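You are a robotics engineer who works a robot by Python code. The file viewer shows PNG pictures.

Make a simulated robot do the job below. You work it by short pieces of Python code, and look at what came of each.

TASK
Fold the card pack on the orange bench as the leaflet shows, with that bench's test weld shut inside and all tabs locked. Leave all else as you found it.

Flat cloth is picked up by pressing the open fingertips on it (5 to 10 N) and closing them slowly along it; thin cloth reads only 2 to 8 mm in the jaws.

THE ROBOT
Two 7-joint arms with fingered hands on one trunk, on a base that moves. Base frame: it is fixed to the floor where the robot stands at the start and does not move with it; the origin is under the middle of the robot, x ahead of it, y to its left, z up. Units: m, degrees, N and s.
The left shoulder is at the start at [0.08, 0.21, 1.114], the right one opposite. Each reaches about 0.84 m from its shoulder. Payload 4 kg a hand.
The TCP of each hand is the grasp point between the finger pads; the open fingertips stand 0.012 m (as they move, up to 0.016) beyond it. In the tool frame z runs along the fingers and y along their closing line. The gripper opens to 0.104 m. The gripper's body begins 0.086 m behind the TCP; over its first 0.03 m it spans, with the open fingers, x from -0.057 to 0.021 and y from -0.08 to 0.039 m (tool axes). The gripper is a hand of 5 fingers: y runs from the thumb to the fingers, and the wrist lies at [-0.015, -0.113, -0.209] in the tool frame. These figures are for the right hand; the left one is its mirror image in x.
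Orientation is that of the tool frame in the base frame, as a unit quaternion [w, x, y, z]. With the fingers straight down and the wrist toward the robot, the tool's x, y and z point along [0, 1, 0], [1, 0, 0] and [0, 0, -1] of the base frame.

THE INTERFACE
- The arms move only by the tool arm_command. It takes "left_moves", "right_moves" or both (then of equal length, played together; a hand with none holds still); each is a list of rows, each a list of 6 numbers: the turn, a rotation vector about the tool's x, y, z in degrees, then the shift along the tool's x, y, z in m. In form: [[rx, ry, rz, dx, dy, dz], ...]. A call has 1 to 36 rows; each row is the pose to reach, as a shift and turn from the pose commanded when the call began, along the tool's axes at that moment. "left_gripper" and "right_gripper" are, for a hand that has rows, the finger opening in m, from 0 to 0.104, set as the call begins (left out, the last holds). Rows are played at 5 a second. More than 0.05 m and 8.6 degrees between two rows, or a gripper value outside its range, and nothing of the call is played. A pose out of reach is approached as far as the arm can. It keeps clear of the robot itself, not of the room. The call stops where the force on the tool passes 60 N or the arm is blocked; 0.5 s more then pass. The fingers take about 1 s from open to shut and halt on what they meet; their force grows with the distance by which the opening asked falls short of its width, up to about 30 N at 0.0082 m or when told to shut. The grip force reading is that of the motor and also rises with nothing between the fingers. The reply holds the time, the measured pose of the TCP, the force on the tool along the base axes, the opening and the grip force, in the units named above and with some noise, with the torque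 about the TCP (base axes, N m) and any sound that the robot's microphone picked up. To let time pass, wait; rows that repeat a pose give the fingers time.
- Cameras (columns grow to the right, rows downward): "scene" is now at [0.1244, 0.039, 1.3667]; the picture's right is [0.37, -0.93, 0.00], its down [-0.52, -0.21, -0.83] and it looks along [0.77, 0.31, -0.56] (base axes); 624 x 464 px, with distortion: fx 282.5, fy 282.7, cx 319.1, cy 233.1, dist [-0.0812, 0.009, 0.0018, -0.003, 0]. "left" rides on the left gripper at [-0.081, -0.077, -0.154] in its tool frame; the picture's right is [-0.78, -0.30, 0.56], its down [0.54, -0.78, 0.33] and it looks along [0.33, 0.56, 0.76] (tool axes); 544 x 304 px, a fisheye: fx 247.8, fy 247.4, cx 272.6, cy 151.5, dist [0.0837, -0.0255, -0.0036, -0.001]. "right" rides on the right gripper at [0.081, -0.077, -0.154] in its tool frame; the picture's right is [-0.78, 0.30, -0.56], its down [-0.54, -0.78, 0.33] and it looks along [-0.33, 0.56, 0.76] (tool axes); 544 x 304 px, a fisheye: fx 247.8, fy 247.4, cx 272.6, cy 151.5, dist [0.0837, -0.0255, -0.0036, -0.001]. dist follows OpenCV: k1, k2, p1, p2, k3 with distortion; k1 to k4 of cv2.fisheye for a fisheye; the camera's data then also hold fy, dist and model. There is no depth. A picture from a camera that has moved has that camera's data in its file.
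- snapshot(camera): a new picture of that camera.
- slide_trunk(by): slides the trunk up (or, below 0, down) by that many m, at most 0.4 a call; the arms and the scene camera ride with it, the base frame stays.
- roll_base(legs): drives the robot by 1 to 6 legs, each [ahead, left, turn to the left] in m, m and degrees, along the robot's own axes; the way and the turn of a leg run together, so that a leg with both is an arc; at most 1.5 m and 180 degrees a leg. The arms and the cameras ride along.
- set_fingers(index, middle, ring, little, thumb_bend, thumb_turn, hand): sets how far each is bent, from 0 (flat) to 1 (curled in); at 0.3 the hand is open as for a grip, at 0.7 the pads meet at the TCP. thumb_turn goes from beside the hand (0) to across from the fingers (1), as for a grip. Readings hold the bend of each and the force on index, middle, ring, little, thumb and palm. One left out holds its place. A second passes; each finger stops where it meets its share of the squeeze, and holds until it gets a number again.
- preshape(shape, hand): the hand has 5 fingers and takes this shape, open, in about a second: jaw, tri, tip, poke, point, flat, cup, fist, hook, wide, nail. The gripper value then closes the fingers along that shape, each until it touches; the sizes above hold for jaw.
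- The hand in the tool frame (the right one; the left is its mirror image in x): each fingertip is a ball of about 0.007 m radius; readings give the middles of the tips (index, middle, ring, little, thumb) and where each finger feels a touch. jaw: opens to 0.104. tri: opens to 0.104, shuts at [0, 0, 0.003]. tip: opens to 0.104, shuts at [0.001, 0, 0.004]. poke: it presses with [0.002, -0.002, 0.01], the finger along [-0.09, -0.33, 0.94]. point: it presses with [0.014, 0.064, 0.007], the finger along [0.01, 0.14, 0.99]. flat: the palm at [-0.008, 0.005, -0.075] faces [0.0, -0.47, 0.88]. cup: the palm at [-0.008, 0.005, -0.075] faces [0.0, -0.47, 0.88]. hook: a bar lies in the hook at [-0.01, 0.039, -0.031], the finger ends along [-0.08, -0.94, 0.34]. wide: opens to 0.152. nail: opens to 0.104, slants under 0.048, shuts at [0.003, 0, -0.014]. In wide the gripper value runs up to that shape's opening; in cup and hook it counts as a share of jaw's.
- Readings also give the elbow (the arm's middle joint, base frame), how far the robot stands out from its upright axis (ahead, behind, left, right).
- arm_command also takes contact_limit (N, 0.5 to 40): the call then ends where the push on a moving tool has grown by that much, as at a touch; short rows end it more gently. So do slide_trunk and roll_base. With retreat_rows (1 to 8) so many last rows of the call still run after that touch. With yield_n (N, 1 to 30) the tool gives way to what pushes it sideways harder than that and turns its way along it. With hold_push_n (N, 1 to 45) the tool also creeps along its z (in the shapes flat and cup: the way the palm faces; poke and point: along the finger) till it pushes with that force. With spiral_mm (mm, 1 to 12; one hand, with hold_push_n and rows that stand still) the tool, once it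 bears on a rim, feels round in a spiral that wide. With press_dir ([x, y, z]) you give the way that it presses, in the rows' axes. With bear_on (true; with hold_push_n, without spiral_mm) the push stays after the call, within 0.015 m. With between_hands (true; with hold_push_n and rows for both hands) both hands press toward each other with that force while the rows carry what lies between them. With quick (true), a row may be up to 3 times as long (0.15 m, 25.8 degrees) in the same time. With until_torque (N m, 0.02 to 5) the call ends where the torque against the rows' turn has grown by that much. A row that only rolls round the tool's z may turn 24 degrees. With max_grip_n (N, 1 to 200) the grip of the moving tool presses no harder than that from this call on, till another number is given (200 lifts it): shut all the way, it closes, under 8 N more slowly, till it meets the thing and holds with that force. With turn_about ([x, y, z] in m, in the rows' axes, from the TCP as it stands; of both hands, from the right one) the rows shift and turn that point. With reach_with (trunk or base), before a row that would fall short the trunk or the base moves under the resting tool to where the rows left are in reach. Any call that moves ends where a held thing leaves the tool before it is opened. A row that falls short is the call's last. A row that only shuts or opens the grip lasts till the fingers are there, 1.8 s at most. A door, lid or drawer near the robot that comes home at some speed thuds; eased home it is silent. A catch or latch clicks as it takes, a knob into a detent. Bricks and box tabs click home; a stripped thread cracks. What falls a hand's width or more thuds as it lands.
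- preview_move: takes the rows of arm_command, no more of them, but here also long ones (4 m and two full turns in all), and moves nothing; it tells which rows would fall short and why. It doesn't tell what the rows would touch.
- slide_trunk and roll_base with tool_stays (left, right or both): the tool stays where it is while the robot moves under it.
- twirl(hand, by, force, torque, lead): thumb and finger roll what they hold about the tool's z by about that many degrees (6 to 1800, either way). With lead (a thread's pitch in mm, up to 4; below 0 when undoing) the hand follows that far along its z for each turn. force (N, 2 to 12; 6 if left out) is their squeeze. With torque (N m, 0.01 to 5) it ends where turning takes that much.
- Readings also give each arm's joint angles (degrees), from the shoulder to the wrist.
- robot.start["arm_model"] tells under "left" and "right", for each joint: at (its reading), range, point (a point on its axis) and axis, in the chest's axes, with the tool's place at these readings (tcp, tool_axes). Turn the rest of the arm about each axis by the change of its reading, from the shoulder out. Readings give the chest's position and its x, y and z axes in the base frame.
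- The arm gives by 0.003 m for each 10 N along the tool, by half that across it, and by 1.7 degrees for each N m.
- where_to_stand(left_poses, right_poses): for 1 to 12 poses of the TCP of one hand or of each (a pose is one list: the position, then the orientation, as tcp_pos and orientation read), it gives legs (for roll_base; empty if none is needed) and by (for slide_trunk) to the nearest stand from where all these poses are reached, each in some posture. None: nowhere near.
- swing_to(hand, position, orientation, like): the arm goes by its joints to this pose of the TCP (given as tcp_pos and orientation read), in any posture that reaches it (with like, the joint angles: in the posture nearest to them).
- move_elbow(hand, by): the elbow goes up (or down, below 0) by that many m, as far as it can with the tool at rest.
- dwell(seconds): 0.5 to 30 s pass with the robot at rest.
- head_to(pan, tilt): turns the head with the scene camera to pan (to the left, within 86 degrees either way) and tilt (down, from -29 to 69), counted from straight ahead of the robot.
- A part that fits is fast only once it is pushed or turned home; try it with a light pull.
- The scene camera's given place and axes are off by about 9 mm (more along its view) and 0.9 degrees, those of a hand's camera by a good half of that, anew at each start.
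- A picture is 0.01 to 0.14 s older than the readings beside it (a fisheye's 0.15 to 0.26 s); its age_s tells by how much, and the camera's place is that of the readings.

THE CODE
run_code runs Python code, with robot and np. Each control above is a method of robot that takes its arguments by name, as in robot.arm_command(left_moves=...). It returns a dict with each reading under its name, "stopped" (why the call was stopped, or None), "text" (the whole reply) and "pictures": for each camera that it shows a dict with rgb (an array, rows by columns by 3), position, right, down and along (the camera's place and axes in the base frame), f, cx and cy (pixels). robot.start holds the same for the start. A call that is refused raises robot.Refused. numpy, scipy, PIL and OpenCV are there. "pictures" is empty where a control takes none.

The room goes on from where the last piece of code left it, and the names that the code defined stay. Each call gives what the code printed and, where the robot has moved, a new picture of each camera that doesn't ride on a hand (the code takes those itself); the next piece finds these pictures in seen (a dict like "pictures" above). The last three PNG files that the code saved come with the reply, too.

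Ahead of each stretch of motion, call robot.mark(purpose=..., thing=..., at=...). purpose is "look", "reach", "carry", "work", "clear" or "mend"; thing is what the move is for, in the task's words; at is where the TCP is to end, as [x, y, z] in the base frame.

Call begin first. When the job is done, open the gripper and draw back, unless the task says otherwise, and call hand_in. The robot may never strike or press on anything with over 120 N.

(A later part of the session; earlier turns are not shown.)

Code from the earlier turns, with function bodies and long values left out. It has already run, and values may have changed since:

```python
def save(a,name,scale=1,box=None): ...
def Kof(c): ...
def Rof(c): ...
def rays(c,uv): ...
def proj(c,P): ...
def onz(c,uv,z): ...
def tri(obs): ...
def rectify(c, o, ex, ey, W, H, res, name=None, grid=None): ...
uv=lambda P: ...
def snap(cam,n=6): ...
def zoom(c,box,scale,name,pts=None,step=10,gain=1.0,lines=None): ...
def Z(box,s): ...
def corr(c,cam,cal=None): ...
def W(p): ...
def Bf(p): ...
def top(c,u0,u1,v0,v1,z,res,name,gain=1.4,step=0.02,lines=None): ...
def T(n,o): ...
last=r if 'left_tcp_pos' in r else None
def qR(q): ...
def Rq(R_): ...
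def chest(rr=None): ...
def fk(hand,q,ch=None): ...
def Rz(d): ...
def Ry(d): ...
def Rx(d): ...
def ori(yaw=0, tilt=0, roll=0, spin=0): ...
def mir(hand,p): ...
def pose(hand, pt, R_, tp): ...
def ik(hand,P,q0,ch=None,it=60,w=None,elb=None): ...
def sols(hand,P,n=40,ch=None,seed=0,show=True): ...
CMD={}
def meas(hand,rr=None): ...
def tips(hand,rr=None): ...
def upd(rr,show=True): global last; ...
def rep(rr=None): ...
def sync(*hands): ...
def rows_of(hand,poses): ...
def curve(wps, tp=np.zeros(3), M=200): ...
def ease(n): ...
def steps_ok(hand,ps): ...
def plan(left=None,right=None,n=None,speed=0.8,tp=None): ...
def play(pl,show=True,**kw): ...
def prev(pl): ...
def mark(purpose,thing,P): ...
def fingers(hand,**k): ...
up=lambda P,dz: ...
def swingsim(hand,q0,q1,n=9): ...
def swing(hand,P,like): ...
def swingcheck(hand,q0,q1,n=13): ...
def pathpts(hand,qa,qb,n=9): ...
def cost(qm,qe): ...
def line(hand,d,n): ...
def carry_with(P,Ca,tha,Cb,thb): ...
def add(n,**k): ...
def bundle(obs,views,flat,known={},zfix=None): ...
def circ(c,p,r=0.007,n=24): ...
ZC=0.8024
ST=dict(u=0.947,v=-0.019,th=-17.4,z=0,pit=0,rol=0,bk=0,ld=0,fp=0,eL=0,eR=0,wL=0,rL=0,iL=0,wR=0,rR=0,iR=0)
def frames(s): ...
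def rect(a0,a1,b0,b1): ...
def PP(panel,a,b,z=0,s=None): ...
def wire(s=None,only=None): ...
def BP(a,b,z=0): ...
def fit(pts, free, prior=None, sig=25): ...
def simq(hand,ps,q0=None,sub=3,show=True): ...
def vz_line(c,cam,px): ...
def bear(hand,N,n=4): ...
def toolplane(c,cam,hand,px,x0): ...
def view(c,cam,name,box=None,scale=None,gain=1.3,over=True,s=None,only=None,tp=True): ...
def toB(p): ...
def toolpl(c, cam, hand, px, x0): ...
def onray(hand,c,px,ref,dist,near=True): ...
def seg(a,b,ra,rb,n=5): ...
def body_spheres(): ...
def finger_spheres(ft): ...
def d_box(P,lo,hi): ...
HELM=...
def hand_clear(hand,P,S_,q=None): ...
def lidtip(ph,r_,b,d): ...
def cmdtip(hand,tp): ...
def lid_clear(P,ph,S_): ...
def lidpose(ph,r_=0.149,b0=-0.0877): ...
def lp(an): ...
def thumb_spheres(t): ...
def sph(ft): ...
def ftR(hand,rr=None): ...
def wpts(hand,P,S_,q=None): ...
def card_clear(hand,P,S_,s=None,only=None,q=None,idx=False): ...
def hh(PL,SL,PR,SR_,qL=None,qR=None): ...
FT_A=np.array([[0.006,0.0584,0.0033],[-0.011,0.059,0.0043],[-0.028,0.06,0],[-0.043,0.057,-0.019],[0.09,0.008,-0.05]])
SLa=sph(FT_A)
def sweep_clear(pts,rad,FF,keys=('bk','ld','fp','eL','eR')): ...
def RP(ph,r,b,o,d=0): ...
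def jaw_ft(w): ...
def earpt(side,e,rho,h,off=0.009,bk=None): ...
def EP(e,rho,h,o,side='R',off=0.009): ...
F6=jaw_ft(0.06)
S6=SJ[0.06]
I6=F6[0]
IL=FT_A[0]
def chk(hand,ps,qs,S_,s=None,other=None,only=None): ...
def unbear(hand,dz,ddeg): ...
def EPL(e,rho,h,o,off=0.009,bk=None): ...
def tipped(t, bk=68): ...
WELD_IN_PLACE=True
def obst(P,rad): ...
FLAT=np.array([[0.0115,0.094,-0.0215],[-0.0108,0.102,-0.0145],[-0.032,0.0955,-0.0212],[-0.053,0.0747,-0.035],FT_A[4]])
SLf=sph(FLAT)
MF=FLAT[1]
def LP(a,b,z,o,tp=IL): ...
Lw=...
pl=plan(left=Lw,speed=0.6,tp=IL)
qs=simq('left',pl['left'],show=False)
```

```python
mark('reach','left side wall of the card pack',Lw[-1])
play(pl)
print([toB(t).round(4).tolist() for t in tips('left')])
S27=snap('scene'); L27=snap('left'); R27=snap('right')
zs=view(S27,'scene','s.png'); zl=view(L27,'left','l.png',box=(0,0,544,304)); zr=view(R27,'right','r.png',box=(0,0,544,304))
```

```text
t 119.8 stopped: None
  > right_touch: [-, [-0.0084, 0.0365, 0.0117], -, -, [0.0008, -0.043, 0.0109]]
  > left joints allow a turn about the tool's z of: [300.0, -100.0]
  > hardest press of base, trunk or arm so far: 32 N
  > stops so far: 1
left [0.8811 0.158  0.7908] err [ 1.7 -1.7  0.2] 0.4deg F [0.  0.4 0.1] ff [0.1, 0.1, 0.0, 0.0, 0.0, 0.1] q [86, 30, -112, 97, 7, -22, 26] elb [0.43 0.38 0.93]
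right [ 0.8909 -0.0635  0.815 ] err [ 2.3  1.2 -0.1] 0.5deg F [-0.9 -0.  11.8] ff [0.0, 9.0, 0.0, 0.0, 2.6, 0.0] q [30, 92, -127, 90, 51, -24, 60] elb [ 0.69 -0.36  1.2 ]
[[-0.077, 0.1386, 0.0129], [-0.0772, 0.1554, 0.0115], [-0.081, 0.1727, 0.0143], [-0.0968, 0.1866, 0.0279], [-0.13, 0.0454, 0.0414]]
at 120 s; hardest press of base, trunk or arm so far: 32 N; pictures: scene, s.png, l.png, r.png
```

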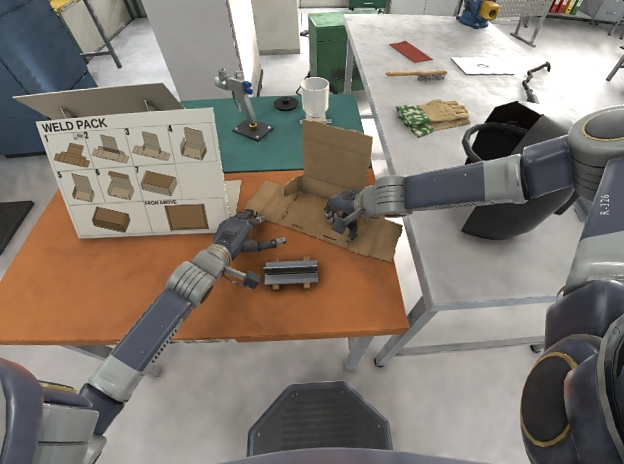

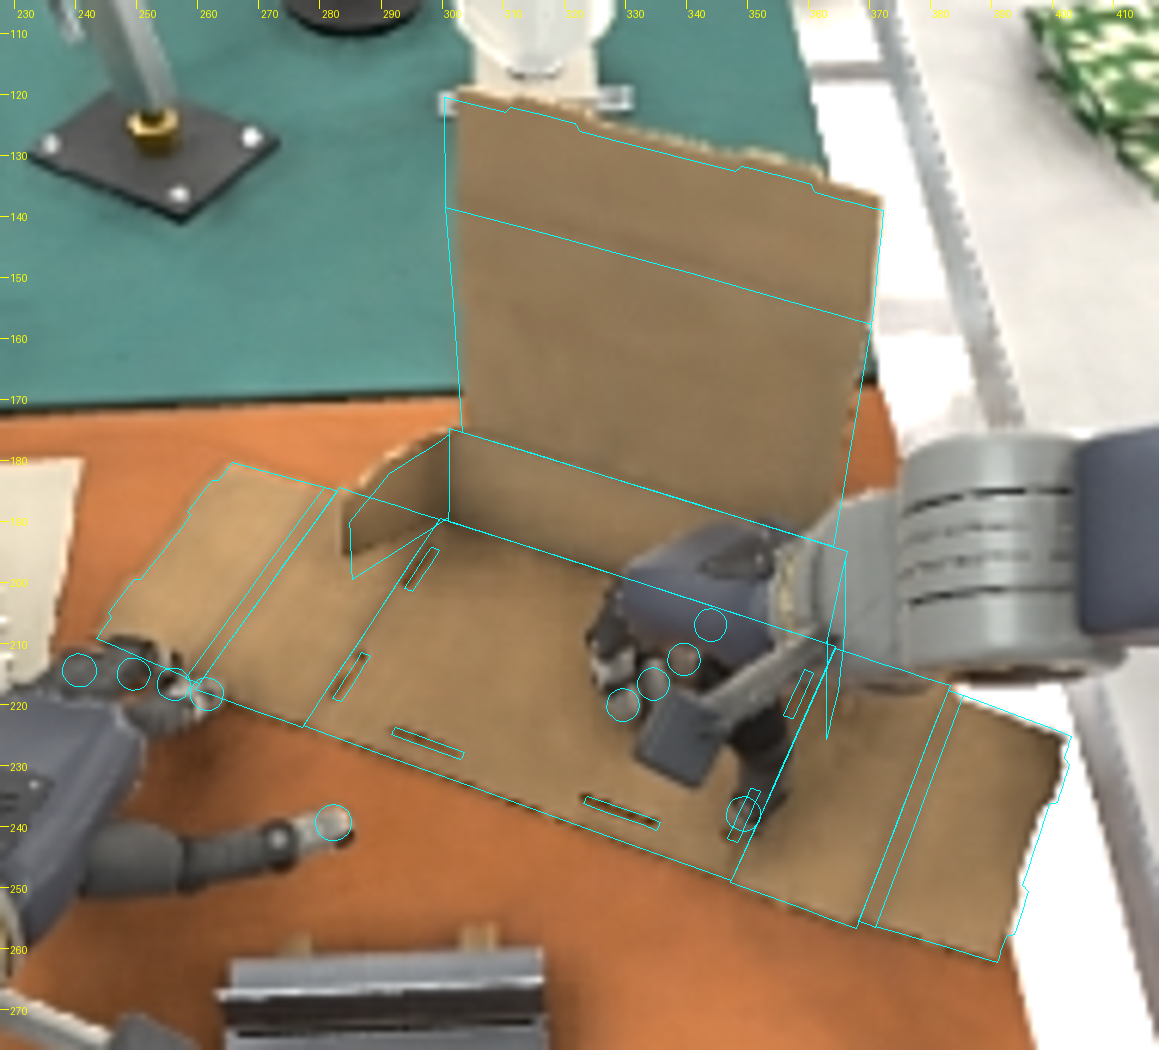

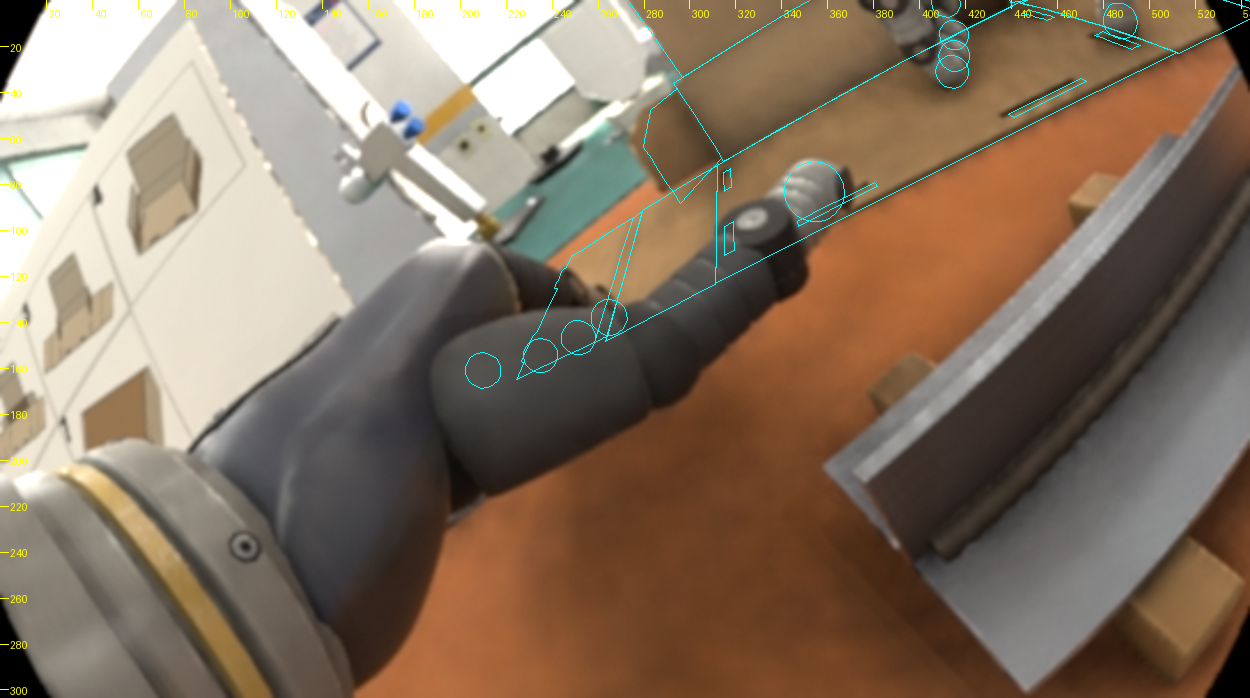

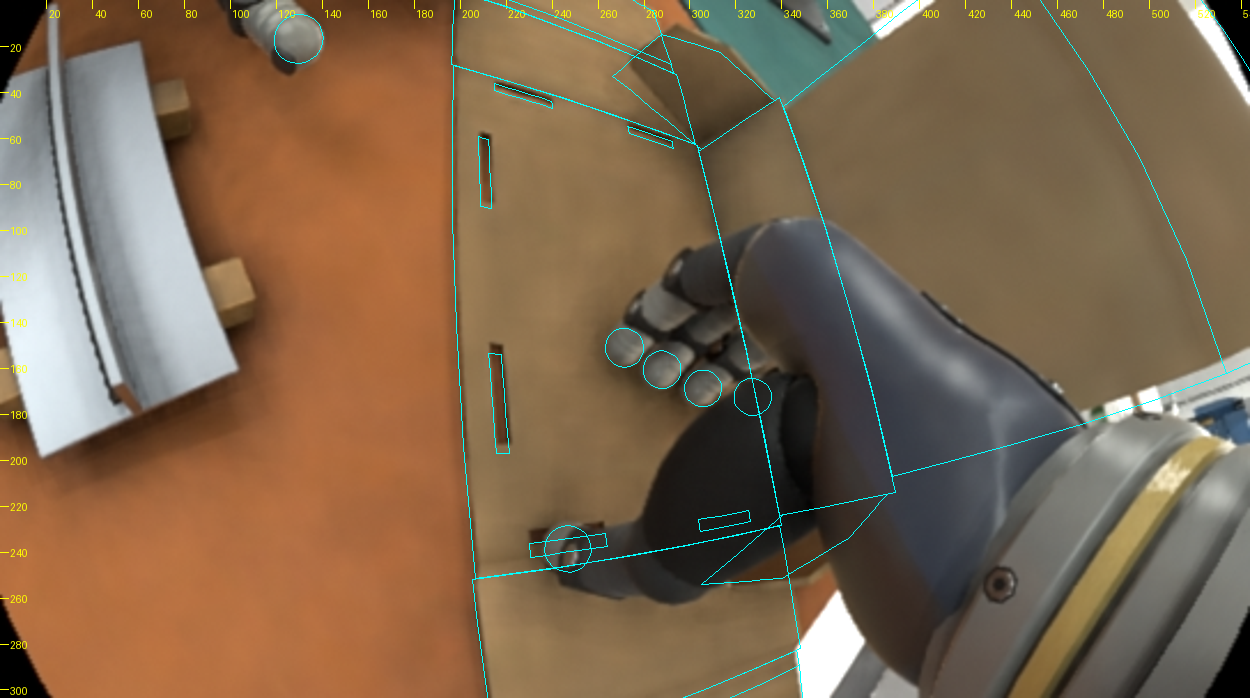

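```python
ST.update(eL=59,bk=81,ld=8); M6=F6[1]
def RQ(pt,o,tp): return pose('right',pt,ori(*o),tp)
unbear('right',0.004,0.3)
Rw=[up(meas('right'),0.035),RQ(lidtip(95,0.135,-0.012,-0.009),(14,28,0),M6),RQ(lidtip(78,0.14,-0.006,-0.009),(5,36,0),M6),RQ(lidtip(60,0.139,-0.004,-0.009),(0,38,0),M6)]
Lb=(CMD['left'][0]+Rz(ST['th'])@np.array([-0.004,0,0]),CMD['left'][1])
pl=plan(right=Rw,speed=0.55,tp=M6); n=len(pl['right']); pl['left']=[Lb]*n
qs=simq('right',pl['right'],show=False)
def lid_state(P,tp):
    t=toB(P[0]+P[1]@tp); ph=np.degrees(np.arctan2(t[2],t[0]-0.0675))-3.7-5   # back wall direction
    if ph>81: return {}
    return dict(bk=ph) if ph>66 else tipped(66-ph,66)
chk('right',pl['right'],qs,S6,[lid_state(P,M6) for P in pl['right']],(meas('left'),SLa,last['left_joint angles']))
print(lid_state(Rw[-1],M6))
```

```text
base 0.0141 bench 0.0162 hh 0.1251 [29, 94, -127, 90, 54, -24, 59] 
  ld 0.0304 bench 0.04 hh 0.1265 [29, 98, -126, 93, 57, -24, 59] 
  ld 0.0324 bench 0.0531 hh 0.129 [33, 96, -121, 97, 46, -29, 67] 
  ld 0.0326 bench 0.065 hh 0.1346 [36, 93, -118, 100, 38, -34, 72] 
  ld 0.0314 bench 0.0753 hh 0.1424 [37, 91, -115, 102, 31, -38, 76] 
  ld 0.0278 bench 0.0837 hh 0.1434 [38, 88, -112, 103, 24, -42, 80] 
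  ld 0.0228 bench 0.0898 hh 0.1434 [39, 85, -111, 104, 17, -46, 84] 
  ld 0.0171 bench 0.0933 hh 0.1426 [38, 81, -109, 104, 11, -49, 87] 
  ld 0.011 bench 0.0937 hh 0.1413 [38, 78, -109, 103, 4, -52, 90] 
  ld 0.0017 bench 0.093 hh 0.1409 [36, 75, -108, 100, -2, -56, 92] 
  ld -0.0054 helm 0.0898 hh 0.1382 [34, 72, -107, 97, -6, -58, 95] 
  ld -0.0036 helm 0.0867 hh 0.1407 [32, 70, -106, 93, -10, -60, 97] 
  ld -0.0022 bench 0.0798 hh 0.1308 [30, 69, -105, 88, -12, -59, 99] 
  ld -0.0012 bench 0.0737 hh 0.1244 [29, 69, -105, 84, -13, -59, 100] 
{'u': np.float64(0.9376086438848079), 'v': np.float64(-0.020059627607078166), 'z': np.float64(0.012874255729973694), 'pit': np.float64(10.995372557922884), 'bk': 66}
at 120 s; hardest press of base, trunk or arm so far: 32 N; pictures: none, as the robot has not moved
```

```python
mark('work','card pack: tip it back by the lid so that the left wing comes off the bench',Rw[-1])
play(pl); sync('right')
print([toB(t).round(4).tolist() for t in tips('right')])
S28=snap('scene'); L28=snap('left'); R28=snap('right')
ST0=dict(ST); s_={**ST,**tipped(11,66)}
zs=view(S28,'scene','s.png',s=s_); zl=view(L28,'left','l.png',box=(0,0,544,304),s=s_); zr=view(R28,'right','r.png',box=(0,0,544,304),s=s_)
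```

```text
t 123.6 stopped: None
  > left joints allow a turn about the tool's z of: [300.0, -110.0]
  > right joints allow a turn about the tool's z of: [140.0, -350.0]
  > hardest press of base, trunk or arm so far: 32 N
  > stops so far: 1
left [0.8786 0.1606 0.7914] err [ 2.8 -0.9  0.8] 0.4deg F [ 0.3 -0.6  0.2] ff [0.1, 0.0, 0.1, 0.1, 0.0, 0.0] q [88, 30, -114, 98, 7, -22, 26] elb [0.43 0.38 0.93]
right [ 1.014  -0.0703  0.906 ] err [-4.1 -0.5 -1.5] 0.6deg F [-0.6 -0.2  1.2] ff [0.1, 0.0, 0.0, 0.0, 0.1, 0.0] q [30, 68, -105, 86, -13, -59, 99] elb [ 0.67 -0.35  1.08]
[[0.1179, 0.0092, 0.1233], [0.1253, -0.0068, 0.123], [0.1312, -0.0229, 0.1268], [0.1314, -0.0388, 0.1372], [0.0679, -0.0237, 0.079]]
at 124 s; hardest press of base, trunk or arm so far: 32 N; pictures: scene, s.png, l.png, r.png
```

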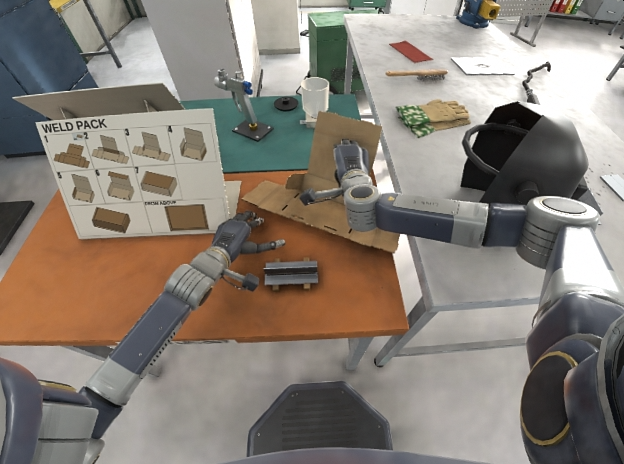

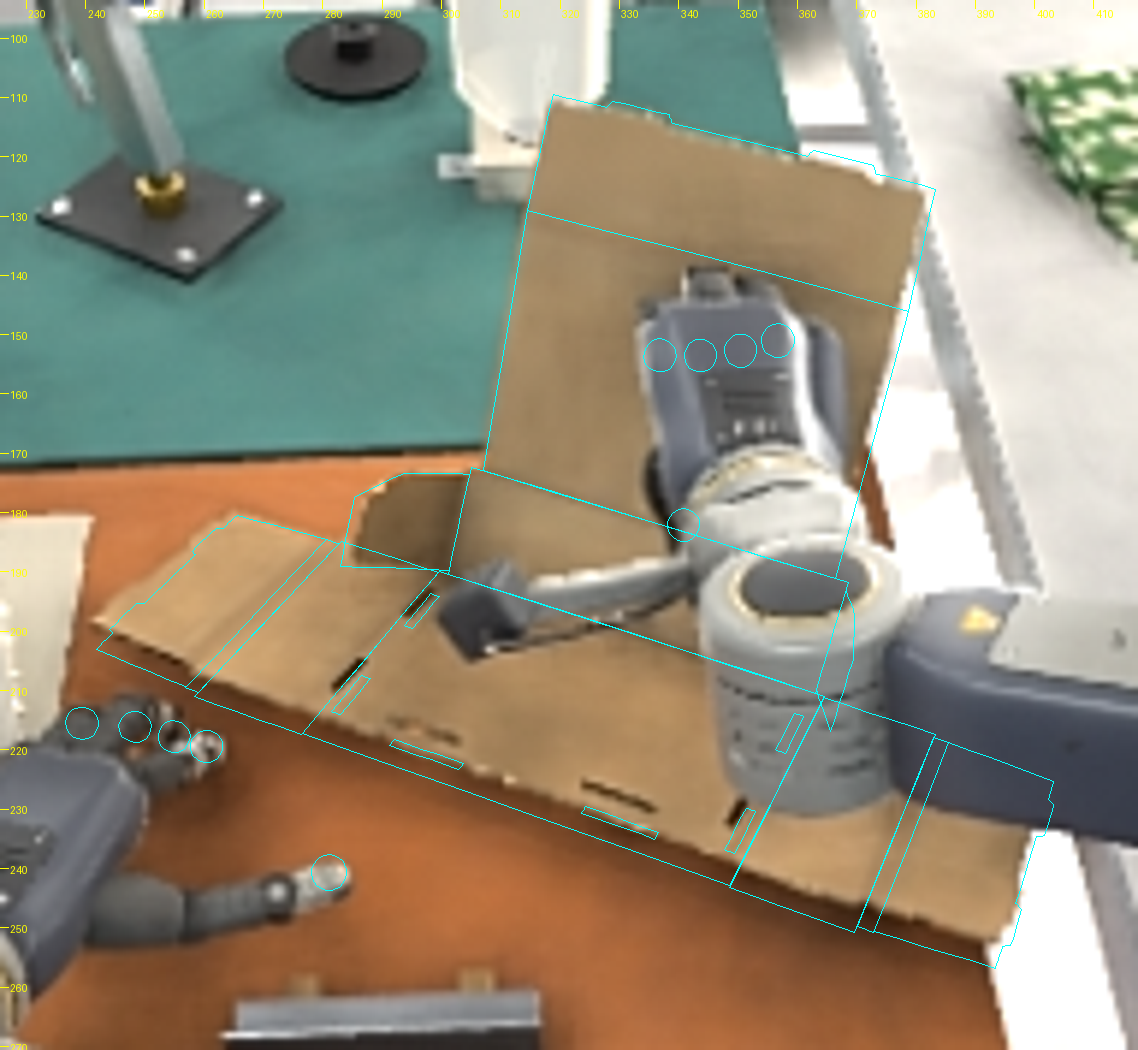

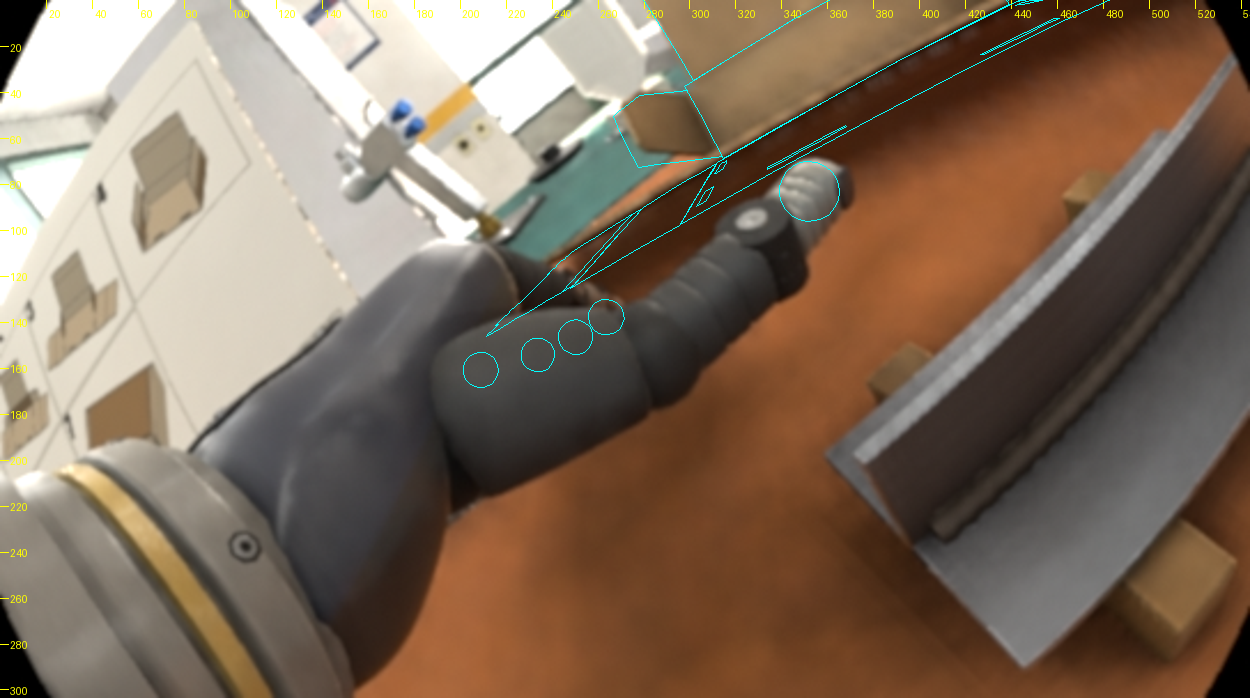

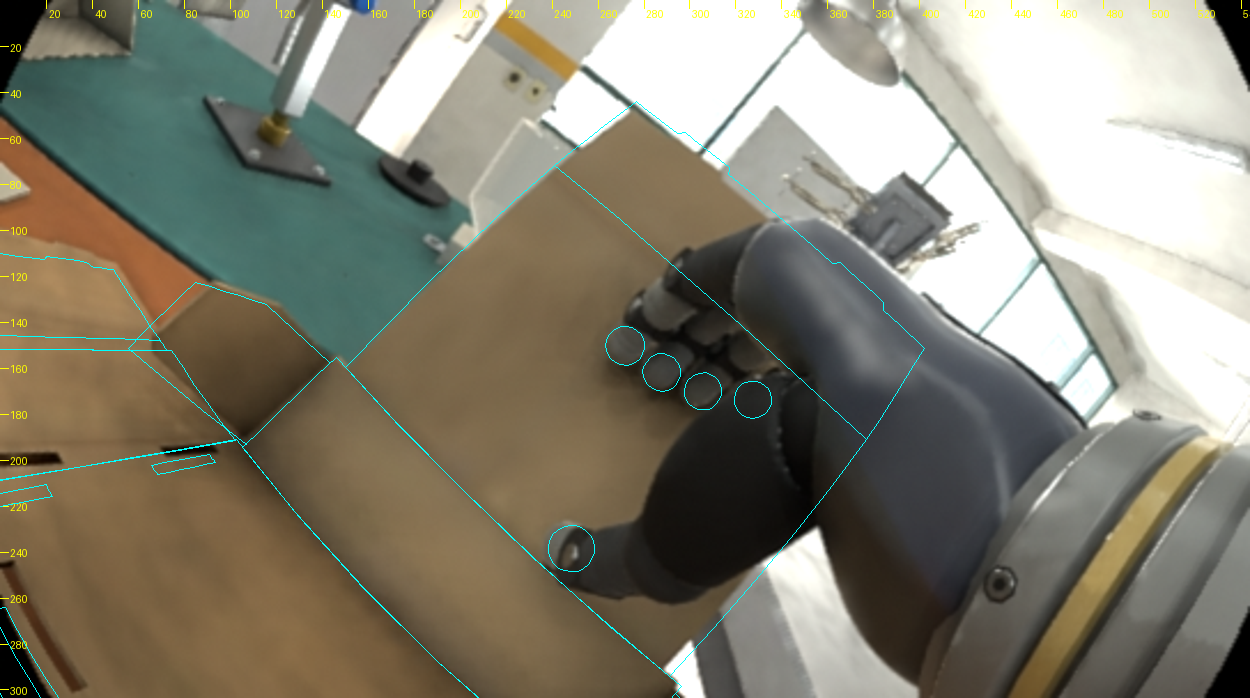

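```python
cs=corr(S28,'scene')
for t in(15,16,17,18,19):
    s_={**ST,**tipped(t,72)}
    print(t,[(proj(cs,W(PP(pn,a,b,0,s_)))[0]-np.array(zs(*px))).round(1) for pn,a,b,px in(('iL',-0.0645,0.0495,(92,622)),('iR',-0.0645,-0.0495,(997,940)),('base',-0.0545,-0.045,(619,796)),('base',-0.035,0.092,(350,672)))],toB(PP('base',-0.0675,0,0,s_)).round(3))
s_={**ST,**tipped(18,73)}; zs=view(S28,'scene','s.png',s=s_); zl=view(L28,'left','l.png',box=(180,0,440,170),s=s_)
for a in(-0.055,-0.05,-0.045,-0.04):
    for tilt in(28,33):
        P=LP(a,0.147,0.009,(-18,tilt,-3)); q,e=ik('left',P,last['left_joint angles']); c=card_clear('left',P,SLa,s_,('wL','rL','iL'),q,idx=True); print(a,tilt,c,hand_clear('left',P,SLa,q))
```

```text
15 [array([-0.4,  2.5]), array([0.5, 3.1]), array([0.6, 2. ]), array([0.2, 1.8])] [-0.063  0.     0.035]
16 [array([-0.4,  1.8]), array([0.8, 2.4]), array([0.7, 1.3]), array([0.3, 1.2])] [-0.062 -0.     0.037]
17 [array([-0.5,  1.1]), array([1. , 1.7]), array([0.8, 0.6]), array([0.3, 0.6])] [-0.062  0.     0.039]
18 [array([-0.5,  0.4]), array([1.3, 1. ]), array([ 0.9, -0.1]), array([0.3, 0.1])] [-0.061 -0.     0.042]
19 [array([-0.5, -0.4]), array([1.6, 0.2]), array([ 1. , -0.8]), array([ 0.4, -0.5])] [-0.06   0.     0.044]
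-0.055 28 {'wL': (0.0025, 28), 'rL': (0.0016, 36), 'iL': (0.0008, 36)} {'bench': 0.0026, 'slab': 0.3025, 'helm': 0.4173, 'leaf': 0.0052, 'weld': 0.0212}
-0.055 33 {'wL': (0.0049, 28), 'rL': (0.0036, 36), 'iL': (0.0032, 36)} {'bench': 0.0027, 'slab': 0.3027, 'helm': 0.4177, 'leaf': 0.0042, 'weld': 0.0127}
-0.05 28 {'wL': (-0.0, 28), 'rL': (-0.0012, 36), 'iL': (-0.0029, 36)} {'bench': 0.0026, 'slab': 0.3002, 'helm': 0.4154, 'leaf': 0.0074, 'weld': 0.0224}
-0.05 33 {'wL': (0.002, 28), 'rL': (0.0001, 36), 'iL': (-0.0008, 36)} {'bench': 0.0027, 'slab': 0.3005, 'helm': 0.4157, 'leaf': 0.0064, 'weld': 0.0139}
-0.045 28 {'wL': (-0.0029, 26), 'rL': (-0.0023, 36), 'iL': (-0.0045, 36)} {'bench': 0.0026, 'slab': 0.298, 'helm': 0.4134, 'leaf': 0.0056, 'weld': 0.0242}
-0.045 33 {'wL': (-0.0008, 26), 'rL': (-0.0015, 36), 'iL': (-0.003, 36)} {'bench': 0.0027, 'slab': 0.2982, 'helm': 0.4138, 'leaf': 0.0048, 'weld': 0.0159}
-0.04 28 {'wL': (-0.0064, 26), 'rL': (-0.0031, 36), 'iL': (-0.0061, 36)} {'bench': 0.0026, 'slab': 0.2958, 'helm': 0.4116, 'leaf': 0.0048, 'weld': 0.0265}
-0.04 33 {'wL': (-0.0055, 26), 'rL': (-0.0026, 36), 'iL': (-0.0046, 36)} {'bench': 0.0027, 'slab': 0.296, 'helm': 0.4119, 'leaf': 0.0058, 'weld': 0.0185}
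at 124 s; hardest press of base, trunk or arm so far: 32 N; pictures: s.png, l.png
```

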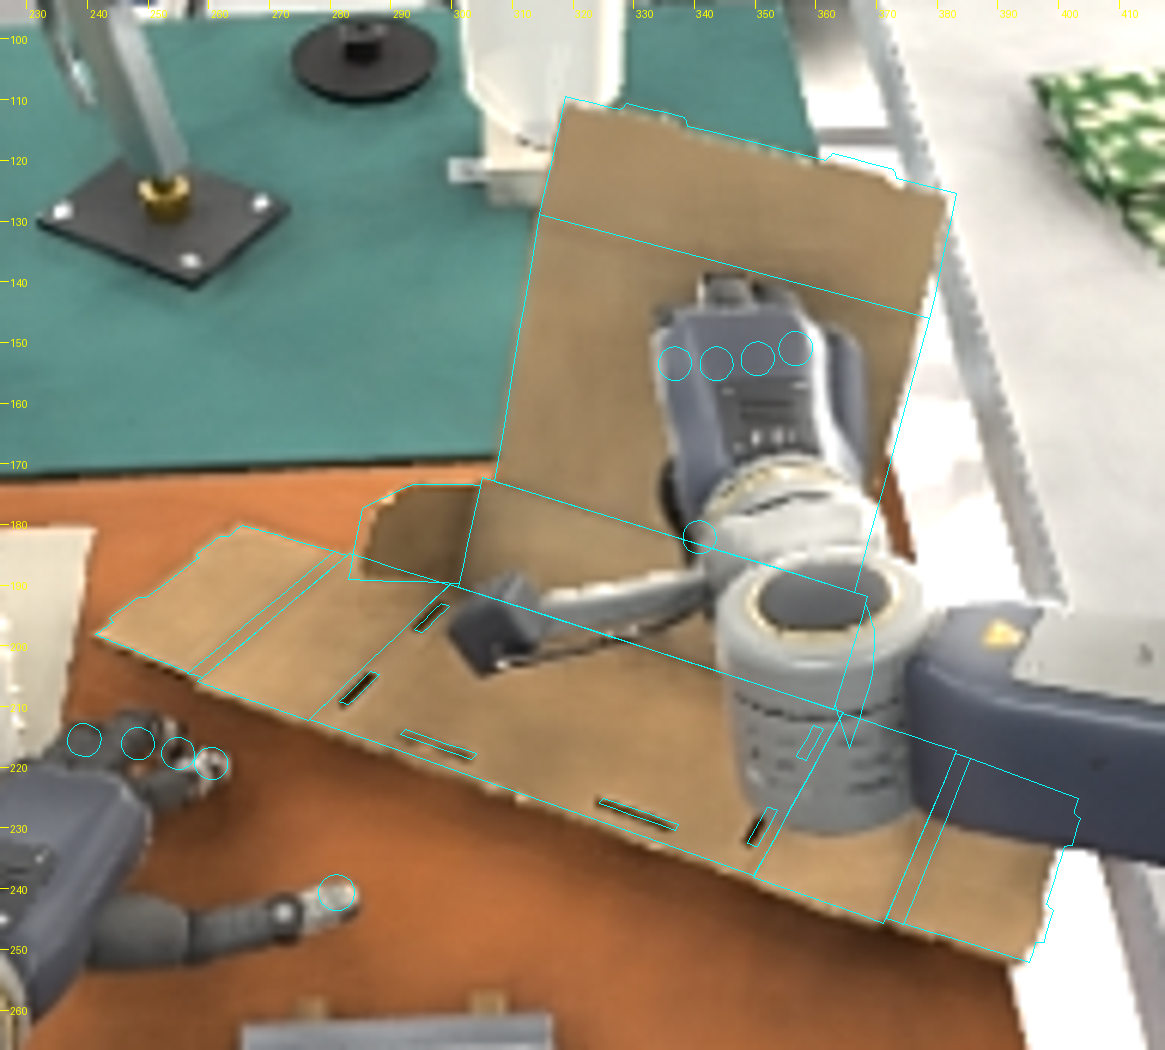

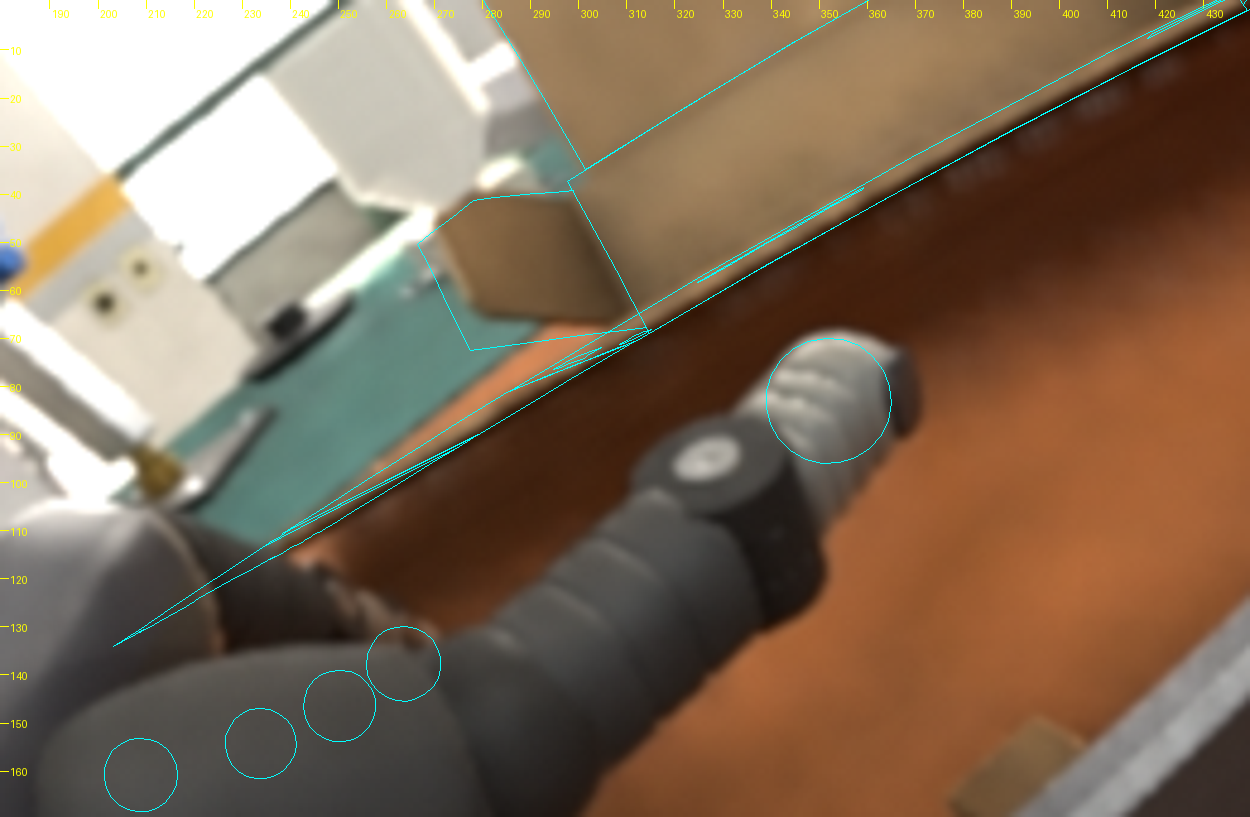

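```python
sync('left')
Lw=[LP(-0.048,0.144,0.010,(-18,32,-3))]
pl=plan(left=Lw,n=4,tp=IL)
mark('reach','left side wall of the card pack',Lw[-1])
play(pl)
print([toB(t).round(4).tolist() for t in tips('left')])
S29=snap('scene'); L29=snap('left'); s_={**ST,**tipped(18.5,73)}
zs=view(S29,'scene','s.png',s=s_); zl=view(L29,'left','l.png',box=(160,0,440,180),s=s_)
```

```text
t 124.8 stopped: None
  > left joints allow a turn about the tool's z of: [300.0, -100.0]
  > hardest press of base, trunk or arm so far: 32 N
  > stops so far: 1
left [0.9091 0.1517 0.7837] err [-1.4  0.8 -0.3] 0.2deg F [ 0.  -0.9 -0.9] ff [0.1, 0.0, 0.0, 0.0, 0.0, 0.1] q [80, 27, -106, 90, 6, -15, 24] elb [0.45 0.37 0.92]
right [ 1.0144 -0.0705  0.9058] err [ 0.3 -0.2 -0.2] 0.1deg F [0.6 0.3 0.8] ff [0.0, 0.1, 0.0, 0.0, 0.0, 0.1] q [30, 68, -105, 86, -13, -59, 99] elb [ 0.67 -0.35  1.08]
[[-0.0509, 0.1439, 0.0095], [-0.0506, 0.1608, 0.0084], [-0.0543, 0.1781, 0.0113], [-0.0707, 0.1921, 0.024], [-0.1076, 0.0514, 0.0323]]
at 125 s; hardest press of base, trunk or arm so far: 32 N; pictures: scene, s.png, l.png
```

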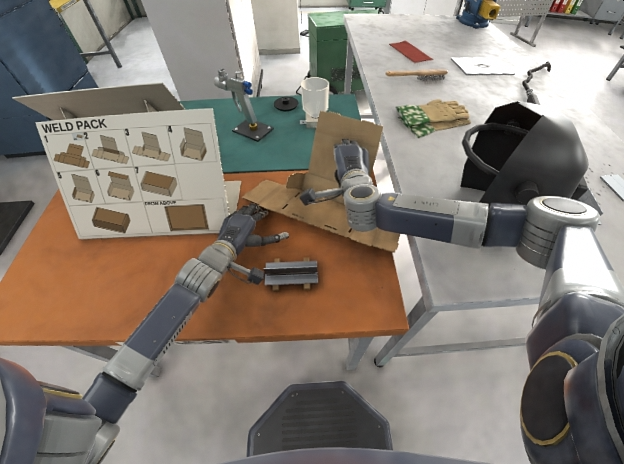

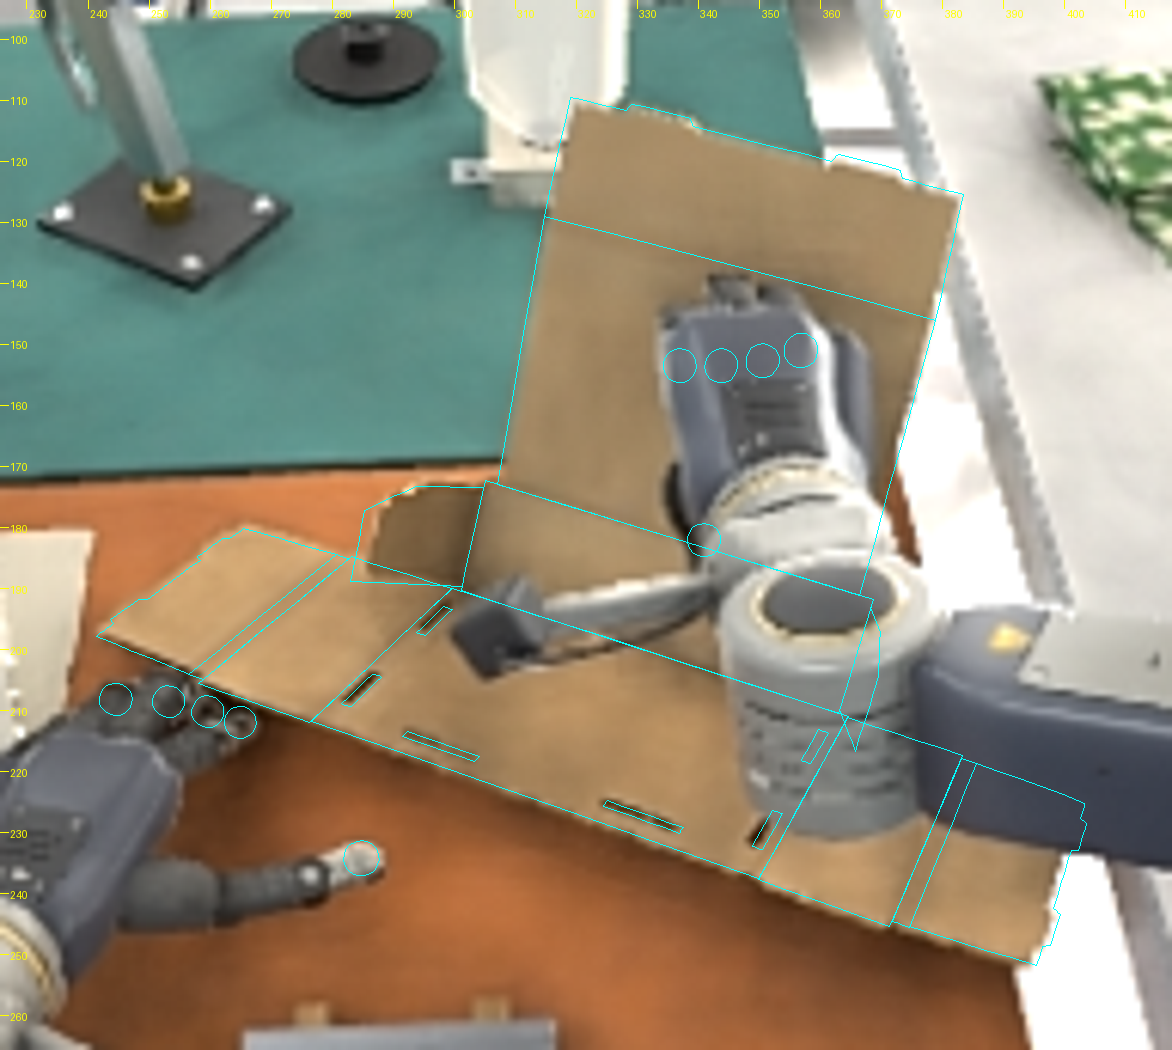

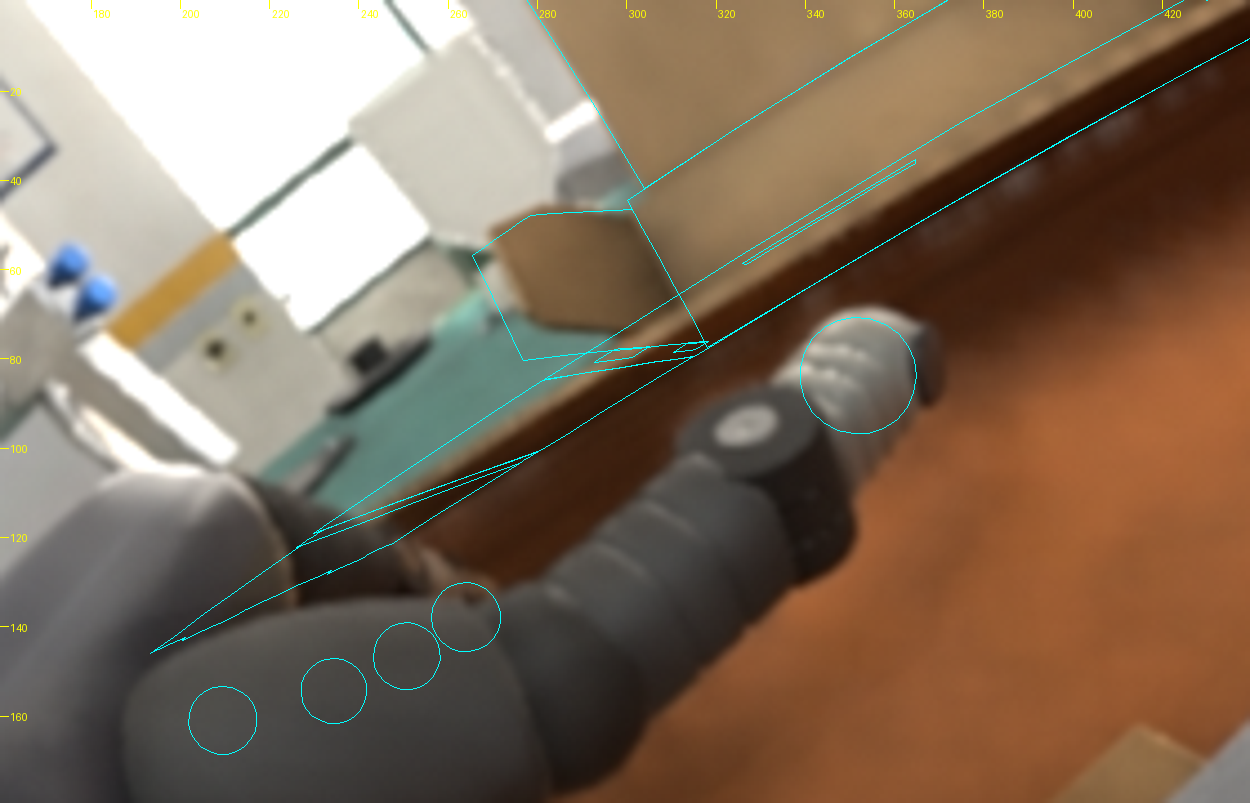

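```python
PRh=RQ(BP(-0.006,0.020,0.009),(33,0,0),I6)
print('thumb',toB(PRh[0]+PRh[1]@F6[4]))
Rw=[RQ(BP(0.06,0.004,0.115),(8,27,0),I6),RQ(BP(0.005,0.016,0.075),(25,8,0),I6),up(PRh,0.035),up(PRh,0.002)]
pl=plan(right=Rw,speed=0.55,tp=I6); n=len(pl['right']); Lin=LP(-0.043,0.144,0.010,(-18,32,-3)); pl['left']=[Lin]*n
qs=simq('right',pl['right'],show=False); qRh=qs[-1]
chk('right',pl['right'],qs,S6,{**tipped(16,79)},(Lin,SLa,last['left_joint angles']))
def wallpt(side,w,r_,a,off=0.009):
    g=1 if side=='L' else -1; return PP('w'+side,a,g*r_,-off,{**ST,'w'+side:w})
arc=[(25,0.06,-0.04,(-19,31,-2)),(45,0.075,-0.035,(-22,30,0)),(70,0.082,-0.03,(-26,28,0)),(98,0.085,-0.03,(-32,26,0))]
ps=[pose('left',wallpt('L',w,r_,a),ori(*o),IL) for w,r_,a,o in arc]; q2=simq('left',ps,show=False)
chk('left',ps,q2,SLa,[dict(wL=x[0],eL=90) for x in arc],(PRh,S6,qRh))
print(card_clear('right',PRh,S6,dict(wL=105),('wL','iL')))
```

```text
thumb [-0.0389 -0.0477  0.0102]
  ld -0.0074 bench 0.0737 hh 0.1381 [31, 69, -105, 88, -10, -59, 97] 
  ld 0.0116 bench 0.0752 hh 0.134 [33, 70, -106, 93, -4, -59, 93] 
  ld 0.0262 bench 0.076 hh 0.1296 [34, 72, -106, 96, 2, -57, 90] 
  ld 0.0362 bench 0.0758 hh 0.1247 [34, 75, -106, 97, 8, -55, 86] 
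  ld 0.0444 bench 0.0743 hh 0.1203 [34, 77, -107, 98, 14, -53, 83] 
  base 0.0418 bench 0.0715 hh 0.1156 [33, 80, -107, 97, 21, -50, 79] 
  base 0.0362 bench 0.0677 hh 0.1111 [33, 82, -108, 96, 28, -47, 75] 
  base 0.0303 bench 0.0631 hh 0.1072 [31, 85, -110, 94, 36, -43, 70] 
  base 0.0243 bench 0.0578 hh 0.1009 [30, 87, -112, 92, 44, -39, 64] 
  base 0.0169 bench 0.0508 hh 0.0916 [27, 89, -114, 89, 53, -36, 57] 
  base 0.0067 bench 0.0396 hh 0.0857 [25, 90, -117, 85, 63, -33, 48] 
  base -0.006 bench 0.0199 hh 0.0852 [24, 88, -118, 83, 60, -32, 48] 
  base -0.0098 bench 0.0058 hh 0.0855 [24, 86, -119, 82, 58, -31, 49] 
  iL -0.0078 leaf 0.0011 hh 0.0878 [73, 33, -101, 89, 10, -16, 26] 
  iL -0.0082 leaf 0.0042 hh 0.083 [69, 41, -101, 92, 16, -19, 27] 
  iL -0.0082 leaf 0.0253 hh 0.0628 [64, 49, -100, 96, 22, -24, 28] 
  iL 0.0 leaf 0.0464 hh 0.0455 [60, 55, -102, 99, 28, -25, 28] 
{'wL': 0.0452, 'iL': 0.0438}
at 125 s; hardest press of base, trunk or arm so far: 32 N; pictures: none, as the robot has not moved
```

```python
Rw[-1]=up(PRh,0.008)
pl=plan(right=Rw,speed=0.55,tp=I6); n=len(pl['right']); pl['left']=[Lin]*n
mark('work','card pack: press the base down while the left wing rests on the left fingers',PRh)
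play(pl)
print([toB(t).round(4).tolist() for t in tips('right')])
S30=snap('scene'); L30=snap('left'); R30=snap('right'); s_={**ST,'wL':30}
zs=view(S30,'scene','s.png',s=s_); zl=view(L30,'left','l.png',box=(160,0,440,180),s=s_); zr=view(R30,'right','r.png',box=(0,0,544,304),s=s_)
```

```text
t 127.8 stopped: None
  > left_touch: [[-0.0108, 0.0635, -0.0014], -, -, -, -]
  > right_touch: [[0.0098, 0.0397, 0.0116], -, -, -, -]
  > left joints allow a turn about the tool's z of: [300.0, -90.0]
  > right joints allow a turn about the tool's z of: [150.0, -10.0]
  > hardest press of base, trunk or arm so far: 32 N
  > stops so far: 1
left [0.9128 0.1487 0.7834] err [-2.2 -0.  -0.6] 0.2deg F [-0.4  0.7 -1.7] ff [1.0, 0.0, 0.0, 0.1, 0.1, 0.0] q [77, 27, -104, 89, 6, -15, 24] elb [0.45 0.37 0.92]
right [ 0.9123 -0.0253  0.8233] err [-0.1 -1.2 -0. ] 0.6deg F [-0.4  0.   0.6] ff [1.3, 0.0, 0.1, 0.0, 0.0, 0.0] q [25, 86, -118, 83, 58, -31, 49] elb [ 0.7  -0.34  1.17]
[[-0.0053, 0.0194, 0.0174], [0.0095, 0.0098, 0.0174], [0.0245, 0.0016, 0.0215], [0.0372, -0.0051, 0.0338], [-0.0372, -0.0479, 0.0177]]
at 128 s; hardest press of base, trunk or arm so far: 32 N; pictures: scene, s.png, l.png, r.png
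```

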